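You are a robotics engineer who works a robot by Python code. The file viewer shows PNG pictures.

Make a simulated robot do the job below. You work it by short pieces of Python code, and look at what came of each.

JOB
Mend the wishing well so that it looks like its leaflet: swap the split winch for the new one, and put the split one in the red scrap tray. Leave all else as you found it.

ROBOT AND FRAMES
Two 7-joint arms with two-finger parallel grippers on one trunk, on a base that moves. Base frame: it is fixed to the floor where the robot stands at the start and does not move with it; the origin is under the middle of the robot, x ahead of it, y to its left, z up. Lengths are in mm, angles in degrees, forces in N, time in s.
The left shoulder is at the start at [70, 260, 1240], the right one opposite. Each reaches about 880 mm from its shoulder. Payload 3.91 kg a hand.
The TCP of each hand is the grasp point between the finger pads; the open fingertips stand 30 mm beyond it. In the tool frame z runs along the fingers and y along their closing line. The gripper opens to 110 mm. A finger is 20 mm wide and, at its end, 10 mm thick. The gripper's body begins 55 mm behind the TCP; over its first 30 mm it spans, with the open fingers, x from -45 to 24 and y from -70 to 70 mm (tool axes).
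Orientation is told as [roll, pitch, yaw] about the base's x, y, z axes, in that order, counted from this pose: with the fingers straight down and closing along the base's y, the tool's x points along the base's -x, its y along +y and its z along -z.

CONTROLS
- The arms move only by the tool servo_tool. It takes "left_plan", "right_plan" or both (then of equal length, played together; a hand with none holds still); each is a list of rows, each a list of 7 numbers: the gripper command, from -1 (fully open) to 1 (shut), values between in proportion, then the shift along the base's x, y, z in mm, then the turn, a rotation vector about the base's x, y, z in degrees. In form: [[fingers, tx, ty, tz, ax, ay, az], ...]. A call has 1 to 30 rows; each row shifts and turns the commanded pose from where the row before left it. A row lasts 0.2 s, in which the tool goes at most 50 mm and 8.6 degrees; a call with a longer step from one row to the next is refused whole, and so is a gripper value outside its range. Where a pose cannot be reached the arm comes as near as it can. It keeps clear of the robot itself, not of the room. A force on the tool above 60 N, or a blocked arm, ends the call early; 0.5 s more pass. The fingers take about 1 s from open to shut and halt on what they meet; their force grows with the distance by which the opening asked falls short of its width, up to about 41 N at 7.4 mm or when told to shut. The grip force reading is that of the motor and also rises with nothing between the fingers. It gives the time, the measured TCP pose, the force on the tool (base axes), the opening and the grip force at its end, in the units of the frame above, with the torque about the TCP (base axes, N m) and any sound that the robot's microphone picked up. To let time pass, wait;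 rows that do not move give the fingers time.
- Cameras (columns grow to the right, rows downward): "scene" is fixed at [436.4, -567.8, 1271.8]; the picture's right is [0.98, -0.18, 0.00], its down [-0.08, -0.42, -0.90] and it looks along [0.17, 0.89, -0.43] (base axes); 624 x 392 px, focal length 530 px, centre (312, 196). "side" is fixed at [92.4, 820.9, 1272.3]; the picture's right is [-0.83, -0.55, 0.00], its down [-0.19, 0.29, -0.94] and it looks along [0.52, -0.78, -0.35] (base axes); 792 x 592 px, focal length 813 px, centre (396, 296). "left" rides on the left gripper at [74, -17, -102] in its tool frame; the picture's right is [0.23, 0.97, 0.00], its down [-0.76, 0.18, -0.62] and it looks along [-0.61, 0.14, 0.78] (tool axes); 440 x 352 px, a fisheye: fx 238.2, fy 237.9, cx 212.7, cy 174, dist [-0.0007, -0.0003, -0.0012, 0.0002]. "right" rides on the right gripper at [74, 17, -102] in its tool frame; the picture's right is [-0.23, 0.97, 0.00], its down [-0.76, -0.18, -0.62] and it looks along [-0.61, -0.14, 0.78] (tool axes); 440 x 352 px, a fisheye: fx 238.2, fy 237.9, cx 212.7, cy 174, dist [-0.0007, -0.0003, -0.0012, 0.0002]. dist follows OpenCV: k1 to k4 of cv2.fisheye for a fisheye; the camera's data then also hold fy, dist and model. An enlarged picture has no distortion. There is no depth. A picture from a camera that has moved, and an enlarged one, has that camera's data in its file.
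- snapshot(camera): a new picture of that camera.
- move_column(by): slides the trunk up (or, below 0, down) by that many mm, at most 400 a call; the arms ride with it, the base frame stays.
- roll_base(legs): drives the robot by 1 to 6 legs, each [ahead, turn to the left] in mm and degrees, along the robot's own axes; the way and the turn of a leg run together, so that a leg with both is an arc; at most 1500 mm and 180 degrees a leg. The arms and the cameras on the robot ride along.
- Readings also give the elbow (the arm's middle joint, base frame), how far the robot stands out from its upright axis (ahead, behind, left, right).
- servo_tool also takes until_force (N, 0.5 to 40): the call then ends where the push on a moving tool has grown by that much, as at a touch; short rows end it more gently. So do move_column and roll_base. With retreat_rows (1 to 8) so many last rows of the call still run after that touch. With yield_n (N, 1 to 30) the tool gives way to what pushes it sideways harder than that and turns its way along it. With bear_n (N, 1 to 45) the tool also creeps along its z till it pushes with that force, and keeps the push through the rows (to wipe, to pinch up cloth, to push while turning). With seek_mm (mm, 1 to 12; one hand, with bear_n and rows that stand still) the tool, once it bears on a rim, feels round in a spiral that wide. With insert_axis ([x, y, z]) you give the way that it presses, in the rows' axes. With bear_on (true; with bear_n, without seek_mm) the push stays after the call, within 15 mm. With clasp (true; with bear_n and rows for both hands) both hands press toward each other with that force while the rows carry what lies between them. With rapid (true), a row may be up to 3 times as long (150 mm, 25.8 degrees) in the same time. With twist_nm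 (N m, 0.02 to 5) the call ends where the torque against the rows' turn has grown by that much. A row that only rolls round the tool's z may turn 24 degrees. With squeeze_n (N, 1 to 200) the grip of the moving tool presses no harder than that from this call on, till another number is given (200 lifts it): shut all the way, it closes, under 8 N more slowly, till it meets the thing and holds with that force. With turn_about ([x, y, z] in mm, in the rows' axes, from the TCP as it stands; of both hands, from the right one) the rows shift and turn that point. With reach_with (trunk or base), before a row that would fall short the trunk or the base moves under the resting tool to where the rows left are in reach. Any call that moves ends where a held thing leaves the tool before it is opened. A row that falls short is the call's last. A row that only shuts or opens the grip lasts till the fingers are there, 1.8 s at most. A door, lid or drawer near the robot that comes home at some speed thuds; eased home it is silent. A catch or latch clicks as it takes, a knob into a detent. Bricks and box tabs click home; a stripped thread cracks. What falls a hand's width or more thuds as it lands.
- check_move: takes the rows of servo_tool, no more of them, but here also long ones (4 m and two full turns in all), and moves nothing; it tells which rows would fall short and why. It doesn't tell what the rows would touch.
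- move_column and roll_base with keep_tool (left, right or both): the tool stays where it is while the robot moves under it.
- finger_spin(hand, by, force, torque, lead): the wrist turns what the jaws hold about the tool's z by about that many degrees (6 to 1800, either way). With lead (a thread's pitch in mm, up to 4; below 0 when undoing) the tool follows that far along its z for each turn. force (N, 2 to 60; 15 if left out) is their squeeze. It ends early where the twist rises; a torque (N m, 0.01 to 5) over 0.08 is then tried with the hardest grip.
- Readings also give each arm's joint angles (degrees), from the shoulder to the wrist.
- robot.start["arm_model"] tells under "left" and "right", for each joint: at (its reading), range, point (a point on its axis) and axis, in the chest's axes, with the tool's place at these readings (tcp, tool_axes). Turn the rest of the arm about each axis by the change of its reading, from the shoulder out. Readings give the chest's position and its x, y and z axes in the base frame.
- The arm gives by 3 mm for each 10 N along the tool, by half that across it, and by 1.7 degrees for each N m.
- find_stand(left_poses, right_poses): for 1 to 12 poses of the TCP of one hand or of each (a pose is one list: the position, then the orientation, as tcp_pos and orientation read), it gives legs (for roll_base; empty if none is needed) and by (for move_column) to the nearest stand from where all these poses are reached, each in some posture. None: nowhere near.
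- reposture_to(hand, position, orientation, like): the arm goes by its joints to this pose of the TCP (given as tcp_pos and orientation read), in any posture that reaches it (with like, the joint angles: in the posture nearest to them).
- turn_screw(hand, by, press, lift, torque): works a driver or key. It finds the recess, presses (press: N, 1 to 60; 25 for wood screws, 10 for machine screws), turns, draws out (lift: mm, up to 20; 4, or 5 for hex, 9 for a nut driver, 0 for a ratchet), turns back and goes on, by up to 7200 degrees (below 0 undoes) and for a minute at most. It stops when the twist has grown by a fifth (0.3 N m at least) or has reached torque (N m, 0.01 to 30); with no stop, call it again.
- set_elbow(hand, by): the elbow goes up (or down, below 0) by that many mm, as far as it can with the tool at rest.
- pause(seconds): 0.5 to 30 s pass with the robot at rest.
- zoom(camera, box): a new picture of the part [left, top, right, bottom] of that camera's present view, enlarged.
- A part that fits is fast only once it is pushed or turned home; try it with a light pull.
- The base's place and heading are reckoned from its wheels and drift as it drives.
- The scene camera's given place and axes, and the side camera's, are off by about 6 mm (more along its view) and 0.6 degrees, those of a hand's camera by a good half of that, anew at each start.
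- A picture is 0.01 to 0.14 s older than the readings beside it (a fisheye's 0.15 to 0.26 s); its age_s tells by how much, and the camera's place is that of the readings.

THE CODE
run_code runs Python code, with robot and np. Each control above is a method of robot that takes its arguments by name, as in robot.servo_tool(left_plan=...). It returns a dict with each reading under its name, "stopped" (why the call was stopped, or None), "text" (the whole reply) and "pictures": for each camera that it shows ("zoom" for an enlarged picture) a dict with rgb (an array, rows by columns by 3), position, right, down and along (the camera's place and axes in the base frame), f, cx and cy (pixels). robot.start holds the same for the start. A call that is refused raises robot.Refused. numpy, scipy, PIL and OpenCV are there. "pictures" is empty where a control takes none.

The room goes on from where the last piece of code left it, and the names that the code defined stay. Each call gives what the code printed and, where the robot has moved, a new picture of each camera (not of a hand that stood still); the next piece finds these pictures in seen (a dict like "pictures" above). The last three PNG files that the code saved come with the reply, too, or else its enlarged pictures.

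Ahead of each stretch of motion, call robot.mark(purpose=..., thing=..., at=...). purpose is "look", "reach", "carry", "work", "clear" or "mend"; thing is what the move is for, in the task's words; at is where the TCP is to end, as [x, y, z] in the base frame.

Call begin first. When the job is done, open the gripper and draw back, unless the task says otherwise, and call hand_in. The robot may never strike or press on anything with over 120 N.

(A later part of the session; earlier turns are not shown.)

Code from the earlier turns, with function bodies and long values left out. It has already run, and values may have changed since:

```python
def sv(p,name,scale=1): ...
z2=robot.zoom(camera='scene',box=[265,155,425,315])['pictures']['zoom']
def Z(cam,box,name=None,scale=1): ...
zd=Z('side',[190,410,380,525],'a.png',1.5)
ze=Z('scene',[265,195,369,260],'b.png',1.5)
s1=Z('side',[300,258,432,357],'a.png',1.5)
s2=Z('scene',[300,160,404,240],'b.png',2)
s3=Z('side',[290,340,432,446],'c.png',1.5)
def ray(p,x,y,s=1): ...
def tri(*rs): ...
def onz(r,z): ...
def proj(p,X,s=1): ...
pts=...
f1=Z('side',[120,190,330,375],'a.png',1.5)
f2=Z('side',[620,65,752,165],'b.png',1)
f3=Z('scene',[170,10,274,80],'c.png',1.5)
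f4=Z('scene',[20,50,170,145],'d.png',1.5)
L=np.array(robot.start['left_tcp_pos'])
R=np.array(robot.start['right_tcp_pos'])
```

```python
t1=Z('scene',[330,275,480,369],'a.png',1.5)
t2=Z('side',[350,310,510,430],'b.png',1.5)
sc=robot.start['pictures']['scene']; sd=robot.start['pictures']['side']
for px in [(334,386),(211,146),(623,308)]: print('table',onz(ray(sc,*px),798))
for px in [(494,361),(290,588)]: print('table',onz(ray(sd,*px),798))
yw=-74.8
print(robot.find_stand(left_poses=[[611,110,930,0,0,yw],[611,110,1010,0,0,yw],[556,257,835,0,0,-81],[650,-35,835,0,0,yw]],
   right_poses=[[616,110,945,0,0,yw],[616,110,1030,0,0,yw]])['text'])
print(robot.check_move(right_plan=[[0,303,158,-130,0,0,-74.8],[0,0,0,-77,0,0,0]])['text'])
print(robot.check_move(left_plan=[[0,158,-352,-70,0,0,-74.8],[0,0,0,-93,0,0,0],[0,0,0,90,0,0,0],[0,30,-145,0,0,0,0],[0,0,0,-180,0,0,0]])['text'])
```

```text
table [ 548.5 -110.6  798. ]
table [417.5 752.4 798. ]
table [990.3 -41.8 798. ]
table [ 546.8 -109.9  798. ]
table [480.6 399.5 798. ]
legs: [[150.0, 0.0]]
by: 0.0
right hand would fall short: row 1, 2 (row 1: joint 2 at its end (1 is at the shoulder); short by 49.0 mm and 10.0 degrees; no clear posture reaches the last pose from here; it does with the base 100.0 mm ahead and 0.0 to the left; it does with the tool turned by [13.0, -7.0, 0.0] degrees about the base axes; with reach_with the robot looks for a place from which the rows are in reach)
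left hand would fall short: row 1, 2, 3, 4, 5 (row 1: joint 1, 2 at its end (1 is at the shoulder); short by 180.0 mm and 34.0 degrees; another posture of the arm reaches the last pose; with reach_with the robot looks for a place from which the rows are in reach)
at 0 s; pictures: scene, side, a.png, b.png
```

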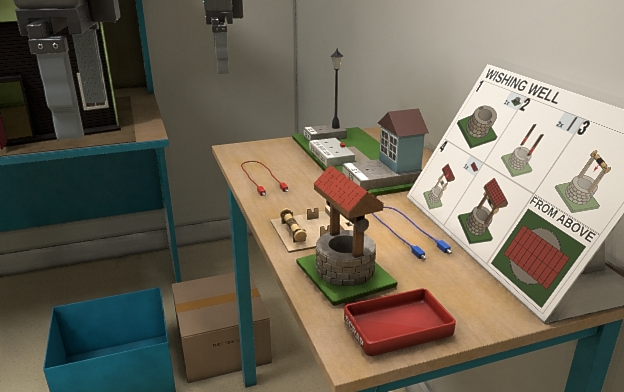

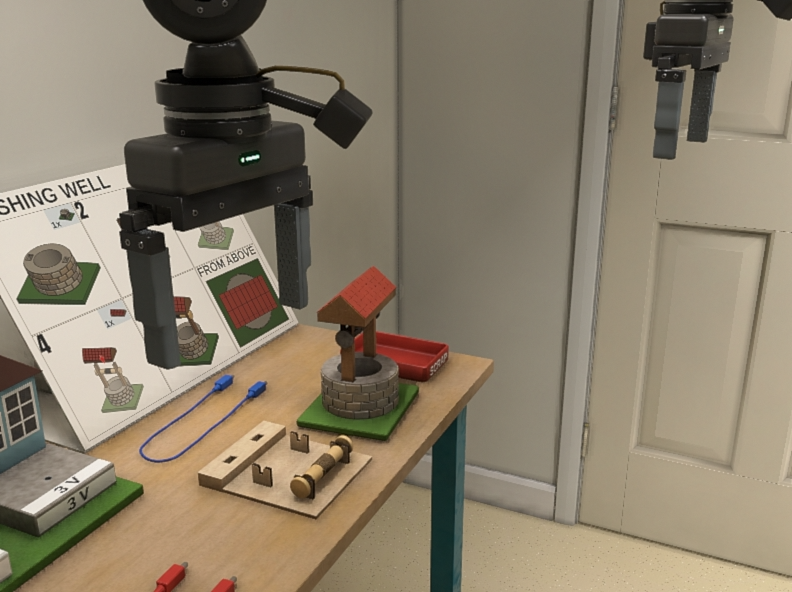

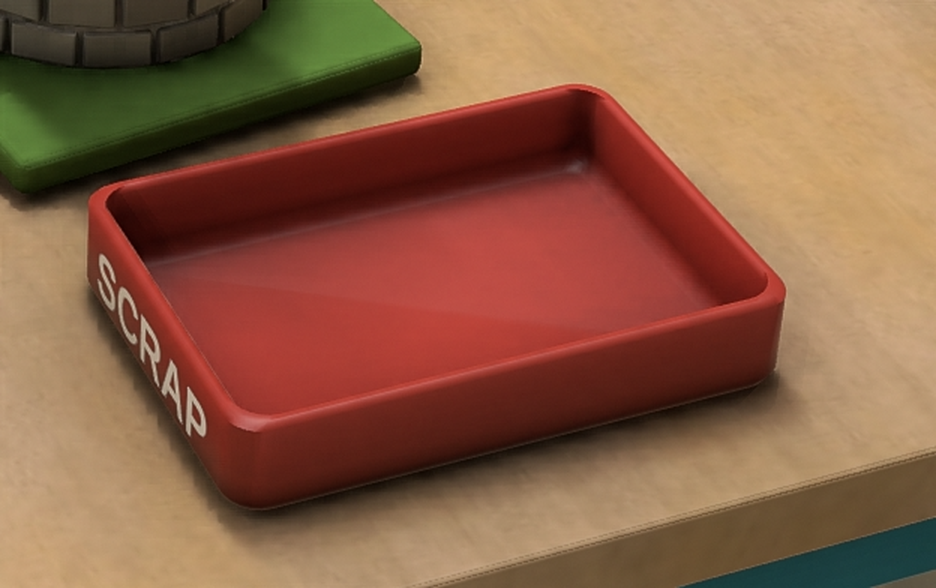

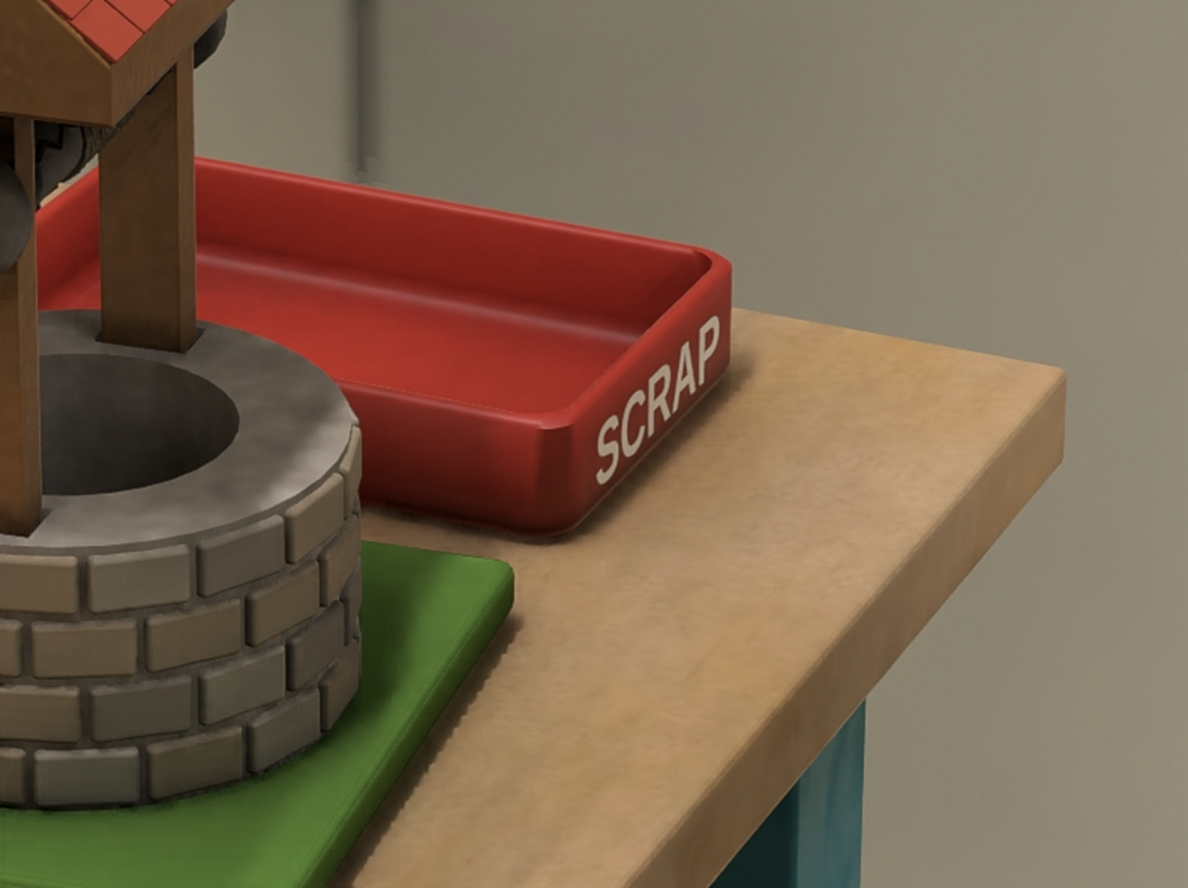

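```python
from scipy.spatial.transform import Rotation as Rot
from scipy.optimize import least_squares
print('tray -x+y',*tri(ray(t1,98,192,1.5),ray(t2,558,424,1.5)))
print('tray -x-y',*tri(ray(t1,243,426,1.5),ray(t2,722,256,1.5)))
for px in [(92,190),(240,435),(794,294),(594,80)]: print(onz(ray(t1,*px,1.5),825))
AM=robot.start['arm_model']
def fk(h,q):
    m=AM[h]; Rm=np.eye(3); t=np.zeros(3); P=[]
    for i in range(7):
        p=np.array(m['point'][i]); a=np.array(m['axis'][i]); a=a/np.linalg.norm(a)
        P.append(Rm@p+t)
        Ri=Rot.from_rotvec(a*np.radians(q[i]-m['at'][i])).as_matrix()
        t=t+Rm@(p-Ri@p); Rm=Rm@Ri
    return Rm@np.array(m['tcp'])+t, Rm@np.array(m['tool_axes']).T, P
R0=np.diag([-1.,1,-1])
def Rt(rpy): return Rot.from_euler('xyz',rpy,degrees=True).as_matrix()@R0
def ik(h,pos,rpy,q0,base=(0,0,0,1240),w=0.02,wm=0.0):
    Rb=Rot.from_euler('z',base[2],degrees=True).as_matrix()
    p=Rb.T@(np.array(pos)-[base[0],base[1],base[3]]); Rd=Rb.T@Rt(rpy)
    rg=np.array(AM[h]['range']); q0=np.clip(q0,rg[:,0]+.1,rg[:,1]-.1)
    mid=rg.mean(1); hw=(rg[:,1]-rg[:,0])/2
    def f(q):
        t,Rr,_=fk(h,q)
        return np.r_[t-p,300*Rot.from_matrix(Rr@Rd.T).as_rotvec(),w*(q-q0),wm*((q-mid)/hw)**5]
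    r=least_squares(f,q0,bounds=(rg[:,0],rg[:,1]))
    return r.x,np.linalg.norm(r.fun[:6]),Rb@fk(h,r.x)[2][3]+[base[0],base[1],base[3]]
Lp=[([616,110,1010],[0,0,yw]),([616,110,930],[0,0,yw]),([616,110,1010],[0,0,yw]),([655,-30,900],[0,0,8]),([655,-30,832],[0,0,8]),([556,257,900],[0,0,-81]),([556,257,835],[0,0,-81])]
Rp=[([616,110,1030],[0,0,yw]),([616,110,945],[0,0,yw]),([560,-260,1030],[0,0,yw])]
for base in [(150,0,0,1240),(170,0,0,1240),(170,0,0,1140),(170,0,8,1240)]:
    print(base)
    for h,Ps,q in (('left',Lp,np.array([100,50,-80,110,-60,20,60.])),('right',Rp,np.array(AM['right']['at']))):
        for pos,rpy in Ps:
            q,e,el=ik(h,pos,rpy,q,base,w=0.005,wm=1); print(' ',h,pos,q,round(e,1),el)
```

```text
tray -x+y [589.8   4.4 822.7] [1.0, 1.0]
tray -x-y [601.  -73.6 822.8] [0.0, 0.0]
[588.9   3.4 825. ]
[598.9 -78.4 825. ]
[725. -58. 825.]
[712.4  22.1 825. ]
(150, 0, 0, 1240)
  left [616, 110, 1010] [ 112.1   14.1 -115.2  112.6  -64.    12.5  111.8] 0.0 [ 571.2  325.  1368.4]
  left [616, 110, 930] [ 101.6   13.1 -117.5  109.   -63.     2.9  109.1] 0.0 [ 589.9  318.9 1301.2]
  left [616, 110, 1010] [ 112.8   13.8 -116.3  112.7  -62.8   12.8  112. ] 0.0 [ 570.1  323.2 1372.3]
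  left [655, -30, 900] [ 82.7  -6.4 -94.4  68.9 -84.   -4.4 172. ] 13.8 [ 589.1  187.1 1190.3]
  left [655, -30, 832] [ 77.1  -6.8 -99.5  67.1 -77.7  -8.7 172. ] 0.0 [ 581.4  184.7 1152.2]
  left [556, 257, 900] [  96.9   37.5 -119.1  126.   -66.4   -9.7   94.1] 0.0 [ 536.1  468.6 1263.3]
  left [556, 257, 835] [  86.    37.2 -117.6  118.9  -64.6  -16.9   87.7] 0.0 [ 536.1  466.7 1203.4]
  right [616, 110, 1030] [ 112.   -18.  -110.8   79.6  -66.1   25.5  -96.1] 0.0 [ 549.2 -115.7 1361.5]
  right [616, 110, 945] [  99.9  -18.9 -112.3   75.9  -67.3   15.1  -99.2] 0.0 [ 565.4 -110.6 1288.2]
  right [560, -260, 1030] [ 119.8   38.1 -120.6  132.3  -66.4    9.8 -105.2] 0.0 [ 500.5 -472.7 1382.7]
(170, 0, 0, 1240)
  left [616, 110, 1010] [ 112.5   14.4 -114.6  117.1  -63.7   11.2  115.8] 0.0 [ 590.   326.4 1370.9]
  left [616, 110, 930] [ 101.8   13.2 -117.5  113.4  -62.9    1.1  113. ] 0.0 [ 609.6  319.2 1302.6]
  left [616, 110, 1010] [ 113.2   14.  -115.7  117.2  -62.5   11.4  116. ] 0.0 [ 588.8  324.6 1375. ]
  left [655, -30, 900] [ 82.   -6.1 -94.2  70.6 -84.   -4.2 172. ] 27.8 [ 608.8  188.9 1186. ]
  left [655, -30, 832] [ 72.4  -5.6 -91.3  69.4 -84.  -16.2 172. ] 4.1 [ 595.6  192.1 1126.3]
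  left [556, 257, 900] [  96.6   37.8 -119.3  130.2  -66.9  -11.8   97.6] 0.0 [ 555.1  470.4 1261.3]
  left [556, 257, 835] [  85.6   37.6 -118.3  122.8  -65.   -19.2   90.8] 0.0 [ 554.2  469.1 1201. ]
  right [616, 110, 1030] [ 112.5  -17.5 -109.3   84.3  -65.8   23.9  -91.9] 0.0 [ 568.9 -118.5 1365.5]
  right [616, 110, 945] [ 100.2  -18.5 -111.3   80.8  -67.1   13.4  -95. ] 0.0 [ 585.9 -112.7 1291. ]
  right [560, -260, 1030] [ 120.5   38.5 -120.5  136.8  -66.     8.7 -101.4] 0.0 [ 517.2 -475.2 1385.3]
(170, 0, 0, 1140)
  left [616, 110, 1010] [ 126.    15.5 -112.6  116.5  -63.5   25.7  115.4] 0.0 [ 547.9  333.2 1349.5]
  left [616, 110, 930] [ 116.2   14.2 -115.6  117.5  -62.    14.2  116.3] 0.0 [ 581.   325.5 1293.2]
  left [616, 110, 1010] [ 126.9   15.1 -113.9  116.6  -62.    26.   115.6] 0.0 [ 545.3  331.2 1354. ]
  left [655, -30, 900] [ 97.6  -7.9 -99.1  70.9 -84.   14.3 172. ] 46.3 [ 607.8  177.7 1184.4]
  left [655, -30, 832] [ 86.9  -6.6 -95.8  70.8 -84.    1.8 172. ] 35.8 [ 611.5  186.  1116.7]
  left [556, 257, 900] [ 114.7   38.1 -119.8  136.9  -66.6    3.3  103.4] 0.0 [ 531.7  472.4 1257.5]
  left [556, 257, 835] [ 103.7   37.5 -121.   133.3  -66.    -7.   100.3] 0.0 [ 551.1  469.1 1199.4]
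  right [616, 110, 1030] [ 126.5  -16.8 -108.7   82.9  -63.9   38.1  -92.4] 0.0 [ 530.2 -123.1 1342.4]
  right [616, 110, 945] [ 115.2  -17.5 -109.8   84.7  -64.4   26.4  -91.2] 0.0 [ 562.9 -118.8 1280.6]
  right [560, -260, 1030] [ 136.7   38.9 -118.9  134.7  -67.    26.8 -103.1] 0.0 [ 464.3 -477.2 1356.3]
(170, 0, 8, 1240)
  left [616, 110, 1010] [ 111.7    5.1 -113.4  108.1  -63.2   14.2  109.2] 0.0 [ 555.9  321.7 1369. ]
  left [616, 110, 930] [ 101.4    3.8 -116.4  104.6  -62.5    4.8  106.5] 0.0 [ 574.4  316.8 1301.4]
  left [616, 110, 1010] [ 112.4    4.7 -114.5  108.3  -61.9   14.5  109.5] 0.0 [ 554.7  319.8 1373.1]
  left [655, -30, 900] [ 83.  -15.7 -95.5  66.3 -84.   -4.7 172. ] 0.9 [ 570.9  185.6 1193.7]
  left [655, -30, 832] [  77.6  -17.1 -103.    60.4  -76.1   -5.7  168.2] 0.0 [ 562.2  175.9 1157.7]
  left [556, 257, 900] [  97.    27.6 -118.6  122.5  -65.1   -7.9   92.5] 0.0 [ 525.6  465.3 1267.8]
  left [556, 257, 835] [  86.8   27.4 -118.   115.5  -64.1  -14.9   86.3] 0.0 [ 525.7  464.1 1205.9]
  right [616, 110, 1030] [ 113.4   -8.3 -111.1   94.6  -63.7   21.2  -83.7] 0.0 [ 604.7 -118.  1377.1]
  right [616, 110, 945] [ 102.1   -9.4 -113.7   91.6  -64.    11.2  -86.1] 0.0 [ 622.4 -108.4 1304.9]
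  right [560, -260, 1030] [ 134.7   41.8 -142.1  144.   -54.1    5.1  -98.4] 0.2 [ 532.9 -452.6 1429.9]
at 0 s; pictures: none, as the robot has not moved
```

```python
print('lamp',onz(ray(sc,336,129),830), 'leaflet',onz(ray(sc,549,321),800),onz(ray(sc,407,196),800))
robot.mark(purpose='reach',thing='roof of the wishing well',at=[616,110,945])
r=robot.roll_base(legs=[[170,4]])
print(r['text'])
```

```text
lamp [744.5 734.3 830. ] leaflet [866.9 -50.8 800. ] [811.6 368.4 800. ]
time: 1.9
left_tcp_pos: [593.6, 502.7, 1092.3]
left_orientation: [0.0, 0.0, 4.1]
left_wrist_force: [-0.5, 0.2, -0.1]
left_wrist_torque: [0.01, 0.0, 0.01]
left_gripper_width: 110.0
left_grip_force: 0.2
left_joint angles: [-32.6, 133.4, 19.8, 109.8, -57.8, 26.3, 137.5]
left_elbow: [368.0, 553.4, 1450.9]
right_tcp_pos: [486.1, -18.3, 1151.8]
right_orientation: [0.0, 0.2, 4.2]
right_wrist_force: [-0.1, 0.7, -0.1]
right_wrist_torque: [0.05, 0.03, 0.0]
right_gripper_width: 110.0
right_grip_force: 0.0
right_joint angles: [121.8, 7.6, -81.8, 132.8, -75.5, 30.8, -138.4]
right_elbow: [581.7, -244.6, 1442.6]
trunk travel left (down, up): [-750.0, 190.0]
robot x, y, heading: [168.7, 8.0, 4.0]
stands out: [514.0, 284.0, 612.0, 355.0]
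chest position: [171.4, 7.9, 1238.5]
chest axes: [[0.9973, 0.0736, -0.0021], [-0.0736, 0.9973, -0.0003], [0.0021, 0.0004, 1.0]]
at 2 s; pictures: scene, right, left, side
```

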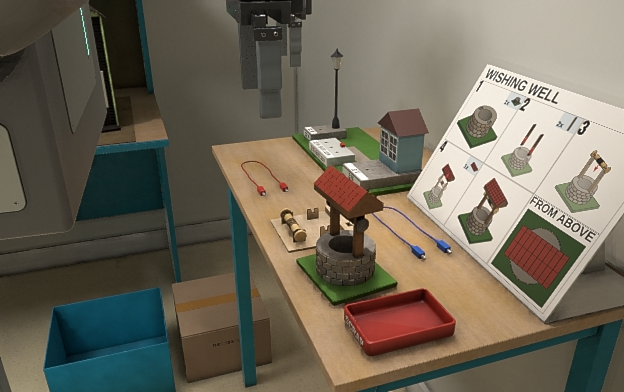

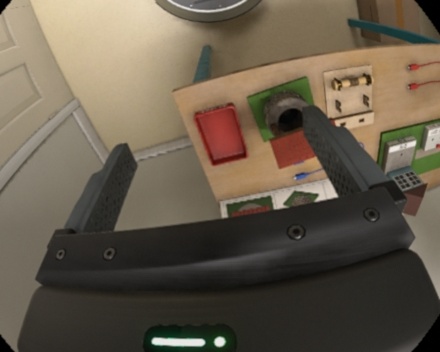

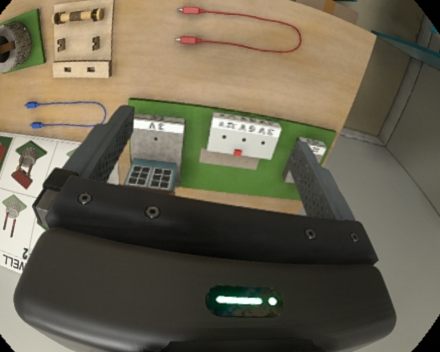

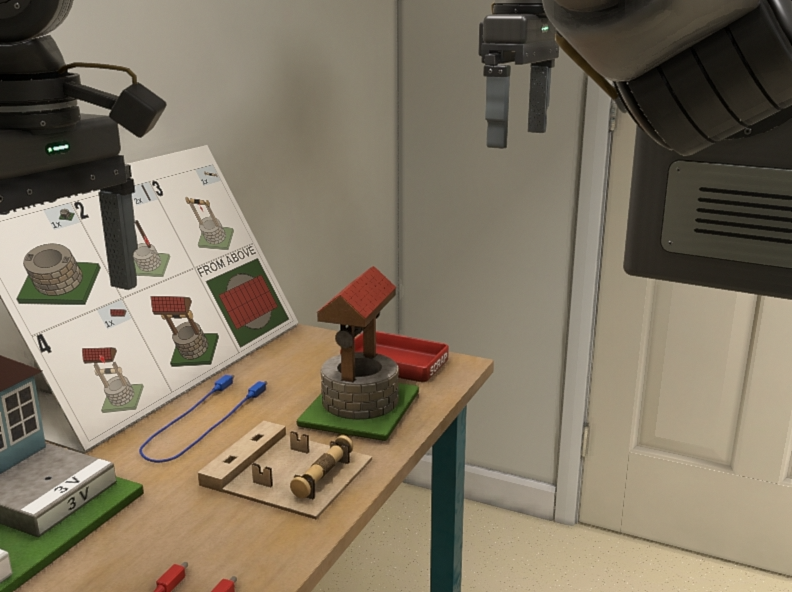

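```python
import cv2
from scipy.interpolate import PchipInterpolator
last=r
CMD={h:dict(p=np.array(r[h+'_tcp_pos'],float),R=Rt(r[h+'_orientation']),g=-1.0) for h in('left','right')}
G=lambda w: float(np.clip(1-2*w/110,-1,1))
def rows_to(h,wps,rpy=None,g=None,step=40,astep=7.5,rot_span=(0,1),g_span=(0,.6),n=None,ease=True):
    c=CMD[h]; P=np.array([c['p']]+[np.array(w,float) for w in wps])
    d=np.r_[0,np.cumsum(np.linalg.norm(np.diff(P,axis=0),axis=1)+1e-6)]
    cur=PchipInterpolator(d/d[-1],P,axis=0)
    rv=np.zeros(3) if rpy is None else np.degrees(Rot.from_matrix(Rt(rpy)@c['R'].T).as_rotvec())
    g1=c['g'] if g is None else g
    for N in ([n] if n else range(1,31)):
        t=np.linspace(0,1,N+1)
        s=0.45*t+0.55*(t*t*(3-2*t)) if ease else t
        Q=cur(s); a=np.clip((s-rot_span[0])/(rot_span[1]-rot_span[0]),0,1)
        if np.linalg.norm(np.diff(Q,axis=0),axis=1).max()<=step and np.diff(a).max()*np.linalg.norm(rv)<=astep: break
    gg=c['g']+(g1-c['g'])*np.clip((t-g_span[0])/(g_span[1]-g_span[0]),0,1)
    return [[float(gg[i+1]),*map(float,Q[i+1]-Q[i]),*map(float,rv*(a[i+1]-a[i]))] for i in range(N)]
def apply(h,rows):
    c=CMD[h]
    for w in rows:
        c['p']=c['p']+w[1:4]; c['R']=Rot.from_rotvec(np.radians(w[4:7])).as_matrix()@c['R']; c['g']=w[0]
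def show(r,hs=('left','right')):
    print('t',r['time'],'stopped',r['stopped'])
    for h in hs:
        print(h,'pos',r[h+'_tcp_pos'],'ori',r[h+'_orientation'],'cmd',CMD[h]['p'],'F',r[h+'_wrist_force'],'T',r[h+'_wrist_torque'],'w',r[h+'_gripper_width'],'gf',r[h+'_grip_force'],'q',r[h+'_joint angles'])
    for l in r['text'].split('\n'):
        if not any(l.startswith(k) for k in ('time','left_','right_','trunk','robot x','stands','chest')): print('  |',l)
def run(left=None,right=None,**kw):
    global last
    a={}
    if left is not None: a['left_plan']=left
    if right is not None: a['right_plan']=right
    r=robot.servo_tool(**a,**kw); last=r
    for h,rows in (('left',left),('right',right)):
        if rows is None: continue
        apply(h,rows)
        if r['stopped']: CMD[h]['p']=np.array(r[h+'_tcp_pos'],float); CMD[h]['R']=Rt(r[h+'_orientation'])
    show(r,[h for h,x in (('left',left),('right',right)) if x is not None]); return r
LOG=[]
def ZZ(cam,box,name=None,scale=1):
    z=Z(cam,box,name,scale); z['cam']=cam; z['s']=scale
    z['pose']={h:(np.array(last[h+'_tcp_pos'],float),Rt(last[h+'_orientation']),last[h+'_gripper_width']) for h in ('left','right')}
    return z
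rows=rows_to('right',[[600,94,1060],[616,110,1015],[616,110,988]],rpy=[0,0,yw],g=G(84),rot_span=(0,.8))
print(len(rows)); c=robot.check_move(right_plan=rows); print(c['text'])
if 'short' not in c['text']:
    robot.mark(purpose='reach',thing='roof of the wishing well',at=[616,110,945])
    run(right=rows)
```

```text
17
every row is in reach
t 5.8 stopped None
right pos [613.0, 110.8, 987.8] ori [-0.2, -0.3, -74.8] cmd [616. 110. 988.] F [-0.4, 0.3, 0.7] T [-0.01, -0.03, 0.04] w 84.2 gf 0.0 q [105.1, -11.7, -108.0, 89.3, -69.4, 15.3, -89.7]
  | right joints allow a turn about the tool's z of: [260.0, -90.0]
at 6 s; pictures: scene, right, side
```

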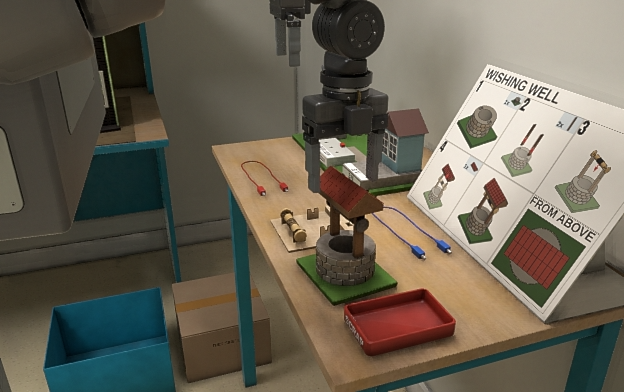

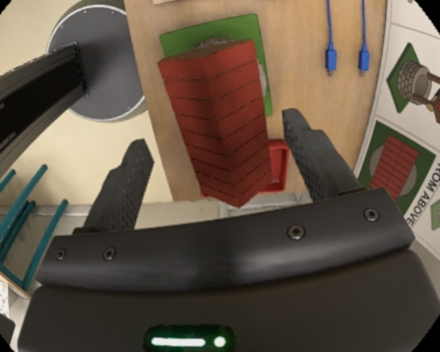

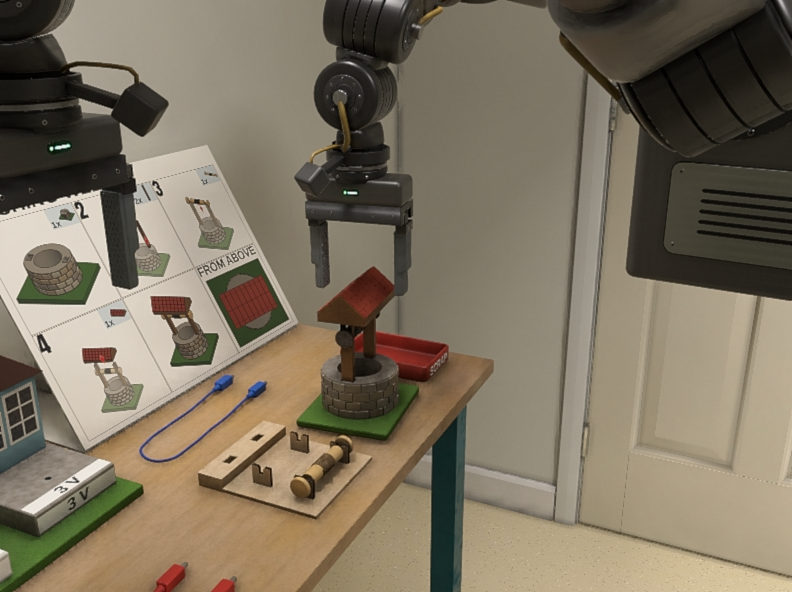

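```python
h1=ZZ('side',[296,225,428,324],'a.png',1.5)
h2=ZZ('scene',[294,150,398,215],'b.png',2)
h3=ZZ('right',[110,25,330,215],'c.png',2.5)
print(last['text'])
```

```text
time: 5.8
left_tcp_pos: [590.2, 502.5, 1092.8]
left_orientation: [0.0, -0.1, 4.1]
left_wrist_force: [0.1, 0.4, -0.3]
left_wrist_torque: [0.0, -0.04, 0.0]
left_gripper_width: 110.0
left_grip_force: 0.1
left_joint angles: [-32.5, 133.4, 19.8, 109.7, -57.9, 26.5, 137.4]
left_elbow: [369.6, 549.2, 1452.3]
right_tcp_pos: [613.0, 110.8, 987.8]
right_orientation: [-0.2, -0.3, -74.8]
right_wrist_force: [-0.4, 0.3, 0.7]
right_wrist_torque: [-0.01, -0.03, 0.04]
right_gripper_width: 84.2
right_grip_force: 0.0
right_joint angles: [105.1, -11.7, -108.0, 89.3, -69.4, 15.3, -89.7]
right_elbow: [604.5, -116.6, 1324.6]
right joints allow a turn about the tool's z of: [260.0, -90.0]
trunk travel left (down, up): [-750.0, 190.0]
robot x, y, heading: [168.5, 8.0, 4.0]
stands out: [512.0, 284.0, 611.0, 327.0]
chest position: [169.5, 5.8, 1239.8]
chest axes: [[0.9973, 0.0736, -0.0003], [-0.0736, 0.9973, -0.0002], [0.0002, 0.0002, 1.0]]
at 6 s; pictures: a.png, b.png, c.png
```

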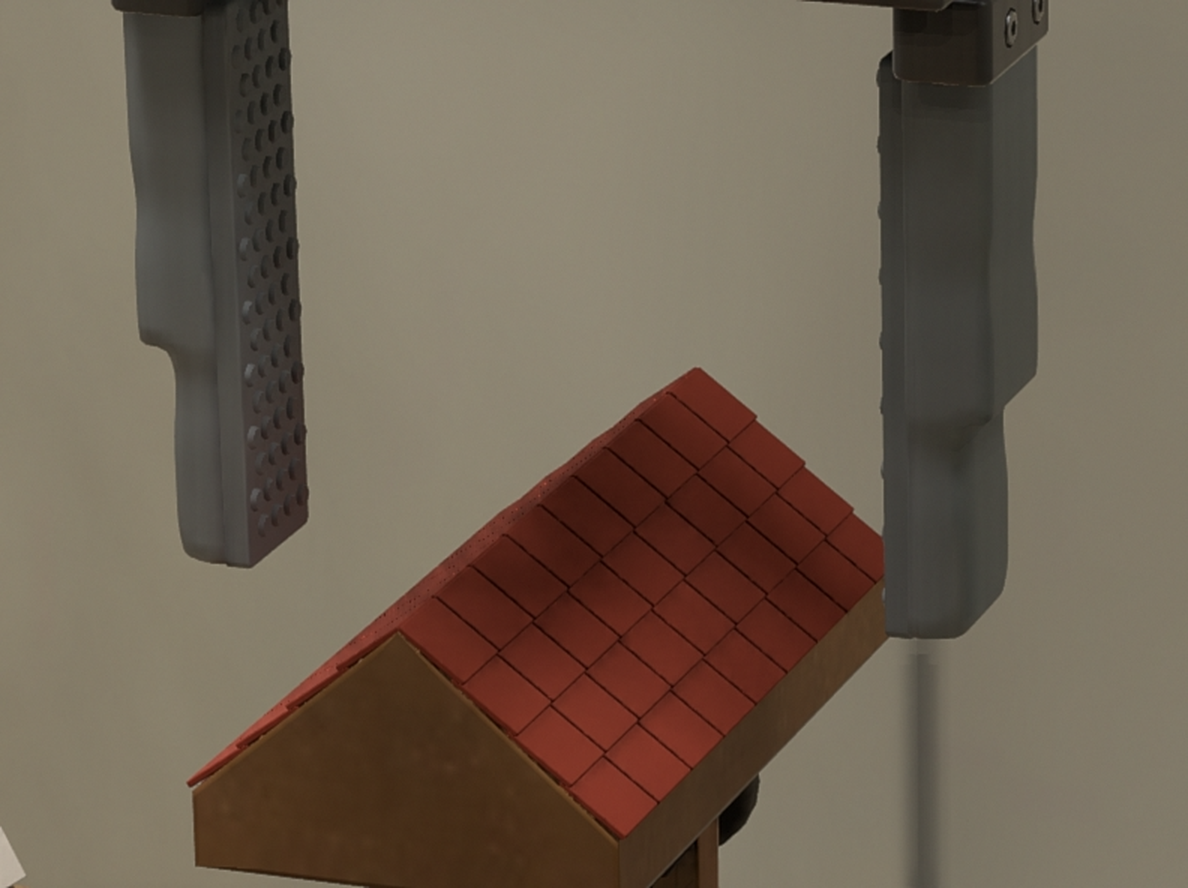

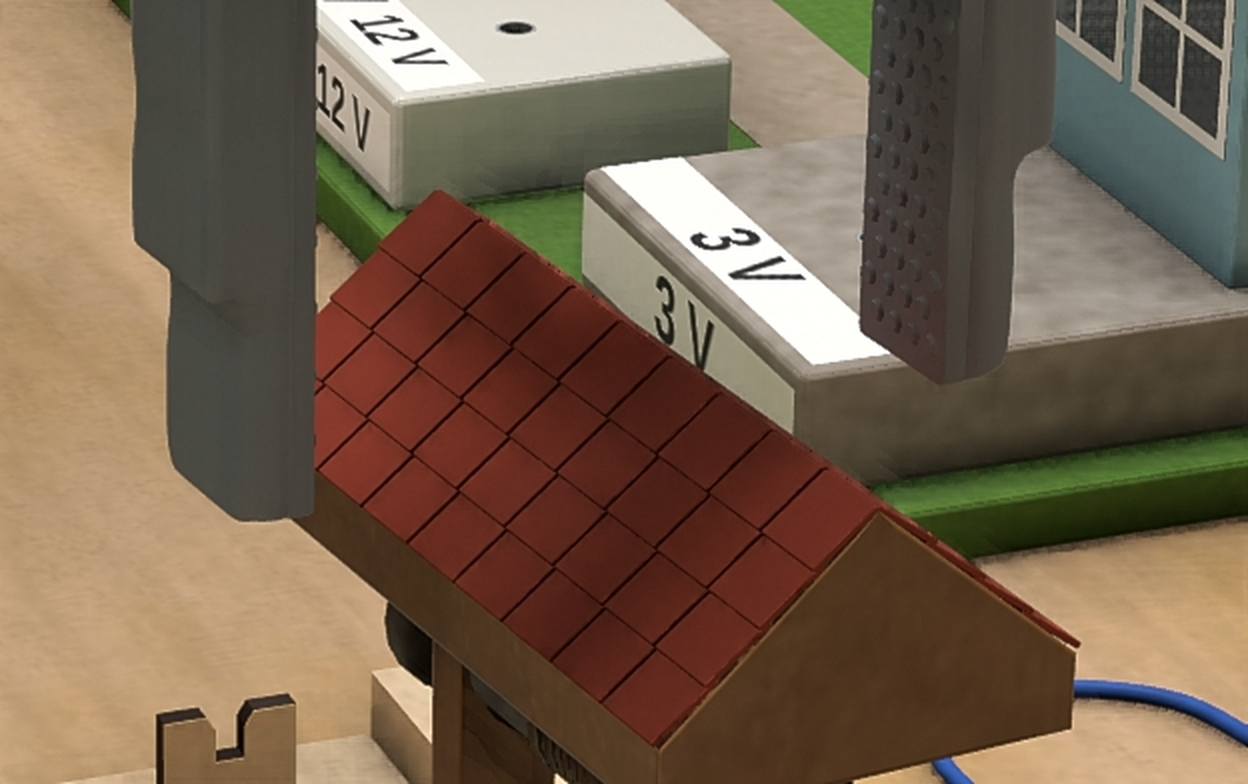

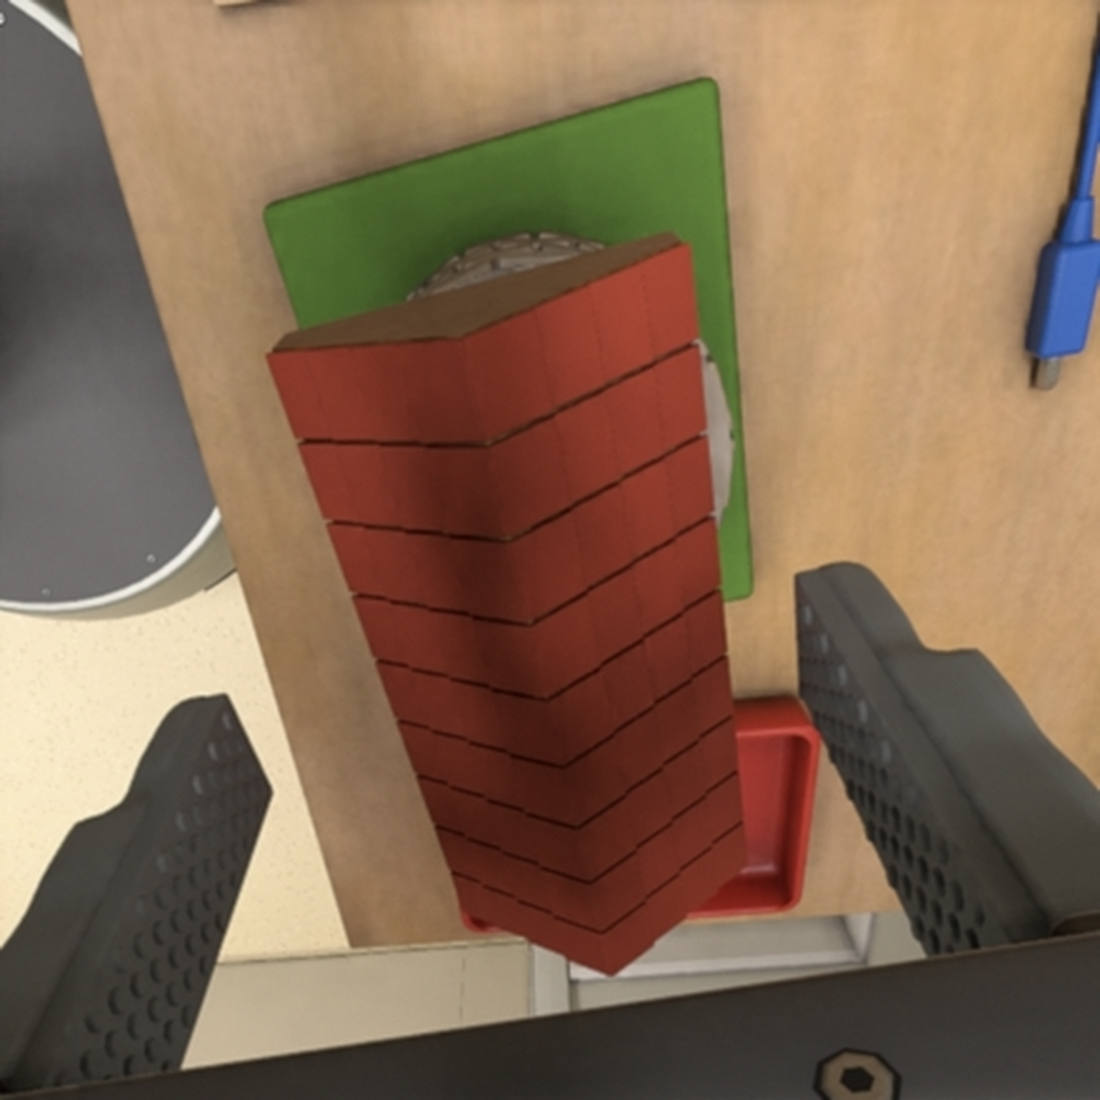

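```python
np.set_printoptions(precision=2,suppress=True,linewidth=160)
for h in CMD: CMD[h]['p']=np.array(last[h+'_tcp_pos'],float)
CMD['left']['R']=Rt(last['left_orientation'])
Tp,TR,Tw=h1['pose']['right']
A,e=tri(ray(h1,249,568,1.5),ray(h2,860,328,2));print(A,e,TR.T@(A-Tp))
B,e=tri(ray(h1,308,523,1.5),ray(h2,942,384,2));print(B,e,TR.T@(B-Tp))
# small joint fit in the tool frame
def corr(p,x,hand_R=None):
    q=dict(p); dR=Rot.from_rotvec(np.radians(x[3:6])).as_matrix(); dp=np.array(x[:3])
    if hand_R is not None: dR=hand_R@dR@hand_R.T; dp=hand_R@dp
    q['position']=np.array(p['position'])+dp
    for k in('right','down','along'): q[k]=dR@np.array(p[k])
    return q
def roofpts(x):
    cx,cy,cz,a,Lh,Wh,He,Hb,Wb=x
    ex=np.array([np.cos(np.radians(a)),np.sin(np.radians(a)),0]);ey=np.array([-ex[1],ex[0],0]);ez=np.array([0,0,1.]);c=np.array([cx,cy,cz])
    d={}
    for s,n in((1,'+'),(-1,'-')):
        d['r'+n]=c+s*Lh*ey
        for t,m in((1,'+'),(-1,'-')):
            d['e'+m+n]=c+s*Lh*ey+t*Wh*ex-He*ez
            d['b'+m+n]=c+s*Lh*ey+t*Wb*ex-Hb*ez
    return d
s1['s']=1.5;s2['s']=2;s1['cam']='side';s2['cam']='scene'
OBS=[(s1,'r+',362,334),(s1,'r-',663,71),(s1,'e-+',588,541),(s1,'e--',867,260),(s1,'e++',151,488),(s1,'b-+',583,619),(s1,'b--',860,332),(s1,'b++',160,570),
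(s2,'r+',414,55),(s2,'r-',774,315),(s2,'e-+',247,229),(s2,'e--',591,507),(s2,'e+-',938,426),(s2,'b-+',251,288),(s2,'b--',592,574),(s2,'b+-',929,495),
(h3,'r+',460,338),(h3,'r-',612,976),(h3,'e-+',267,353),(h3,'e++',690,243),(h3,'b-+',286,334),(h3,'b++',670,232),
(h1,'f++',249,568),(h1,'f+-',308,523),(h1,'f-+',887,638),(h2,'f++',860,328),(h2,'f+-',942,384),(h2,'f--',314,516),
(h3,'f++',796,574),(h3,'f+-',799,668),(h3,'f-+',225,694),(h3,'f--',272,793)]
def model(x):
    d=roofpts(x[:9]); fx,fy,fz=x[27:30]
    for t,m in((1,'+'),(-1,'-')):
        for s,n in((1,'+'),(-1,'-')):
            d['f'+m+n]=Tp+TR@np.array([s*fx,t*(Tw/2+fy),fz])
    return d
def cam_of(p,x):
    if p['cam']=='scene': return corr(p,x[9:15])
    if p['cam']=='side': return corr(p,x[15:21])
    return corr(p,x[21:27],TR)
def res(x):
    d=model(x); o=[]
    for p,k,u,v in OBS: o+=list((proj(cam_of(p,x),d[k],p['s'])-[u,v])/2)
    sg=np.array([6,6,6,.6,.6,.6])
    return np.r_[o,x[9:15]/sg,x[15:21]/sg,x[21:27]/(sg*.55),(x[27:30]-[10,0.3,30])/.5]
x0=np.r_[616,110,967,15.2,53.5,29,24,34,28,np.zeros(18),10,0,30]
S=least_squares(res,x0); X1=S.x
print('roof',X1[:9]);print('scene',X1[9:15]);print('side',X1[15:21]);print('right',X1[21:27]);print(X1[27:]);print(np.abs(S.fun[:2*len(OBS)]).max()*2,np.sqrt(np.mean(S.fun[:2*len(OBS)]**2))*2)
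print('sd',np.sqrt(np.diag(np.linalg.inv(S.jac.T@S.jac)))[:4])
print('roof in tool',TR.T@(X1[:3]-Tp))
```

```text
[649.23 132.   956.55] [0.3, 0.3] [11.12 40.63 31.05]
[654.24 113.47 956.45] [0.2, 0.2] [-8.07 40.6  31.26]
roof [618.89 109.62 968.3   14.82  52.99  28.75  23.69  34.28  27.9 ]
scene [-7.26  2.08  1.32  0.02 -0.   -0.86]
side [ 2.27 -2.74  3.71  0.36 -0.17 -0.03]
right [-3.86 -3.22  2.75 -0.28  0.06  0.31]
[ 9.09  1.1  29.97]
12.308382150426269 2.266612114007783
sd [0.13 0.18 0.52 0.16]
roof in tool [-2.58  5.44 19.5 ]
at 6 s; pictures: none, as the robot has not moved
```

```python
for i,(p,k,u,v) in enumerate(OBS): print(p['cam'],k,S.fun[2*i:2*i+2]*2)
S=least_squares(res,x0,loss='soft_l1'); X1=S.x
print('roof',X1[:9]);print('scene',X1[9:15]);print('side',X1[15:21]);print('right',X1[21:27]);print(X1[27:])
print('roof in tool',TR.T@(X1[:3]-Tp))
```

```text
side r+ [-0.57 -1.2 ]
side r- [-0.38  0.2 ]
side e-+ [-1.2   0.09]
side e-- [-0.53 -0.62]
side e++ [ 0.89 -0.33]
side b-+ [-1.03  1.85]
side b-- [0.98 0.65]
side b++ [ 1.55 -2.28]
scene r+ [ 0.4  -0.05]
scene r- [ 0.63 -0.7 ]
scene e-+ [ 1.33 -1.12]
scene e-- [-1.62  1.35]
scene e+- [1.21 0.85]
scene b-+ [2.1  0.91]
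scene b-- [0.41 0.71]
scene b+- [ 0.93 -0.93]
right r+ [ 2.52 -1.12]
right r- [-1.04 -2.39]
right e-+ [-3.22  0.48]
right e++ [-2.08 -1.83]
right b-+ [-2.02  1.68]
right b++ [-0.13  0.74]
side f++ [1.41 1.5 ]
side f+- [-2.85  0.59]
side f-+ [ 1.7  -0.42]
scene f++ [0.34 2.07]
scene f+- [-2.7  -1.67]
scene f-- [-1.96 -1.26]
right f++ [-0.31 -4.5 ]
right f+- [ 1.94 12.31]
right f-+ [3.21 0.27]
right f-- [ 1.04 -5.4 ]
roof [618.87 109.89 968.14  15.09  53.32  28.75  23.62  34.21  27.88]
scene [-3.19 -0.77  1.13  0.1   0.06 -0.52]
side [ 1.16 -2.63  0.86  0.2  -0.25  0.04]
right [-2.97 -2.77  3.09  0.03 -0.03 -0.04]
[ 9.59  1.13 29.96]
roof in tool [-2.31  5.5  19.66]
at 6 s; pictures: none, as the robot has not moved
```

```python
yw=-74.9
rows=rows_to('right',[[618.4,110,970],[618.9,109.9,946]],rpy=[0,0,yw],g=G(66),step=14,g_span=(0.2,1))
robot.mark(purpose='reach',thing='roof of the wishing well',at=[618.9,109.9,946])
run(right=rows)
h4=ZZ('side',[296,258,428,357],'a.png',1.5)
h5=ZZ('scene',[294,160,404,229],'b.png',2)
h6=ZZ('right',[110,25,330,225],'c.png',2.5)
```

```text
t 7.0 stopped None
right pos [620.8, 109.0, 946.4] ori [-0.2, 0.0, -74.7] cmd [618.9 109.9 946. ] F [-0.5, 0.5, -0.1] T [0.02, 0.03, 0.01] w 66.6 gf 0.1 q [100.8, -12.0, -111.3, 87.1, -67.0, 11.8, -91.5]
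  | right joints allow a turn about the tool's z of: [270.0, -90.0]
at 7 s; pictures: scene, right, side, a.png, b.png, c.png
```

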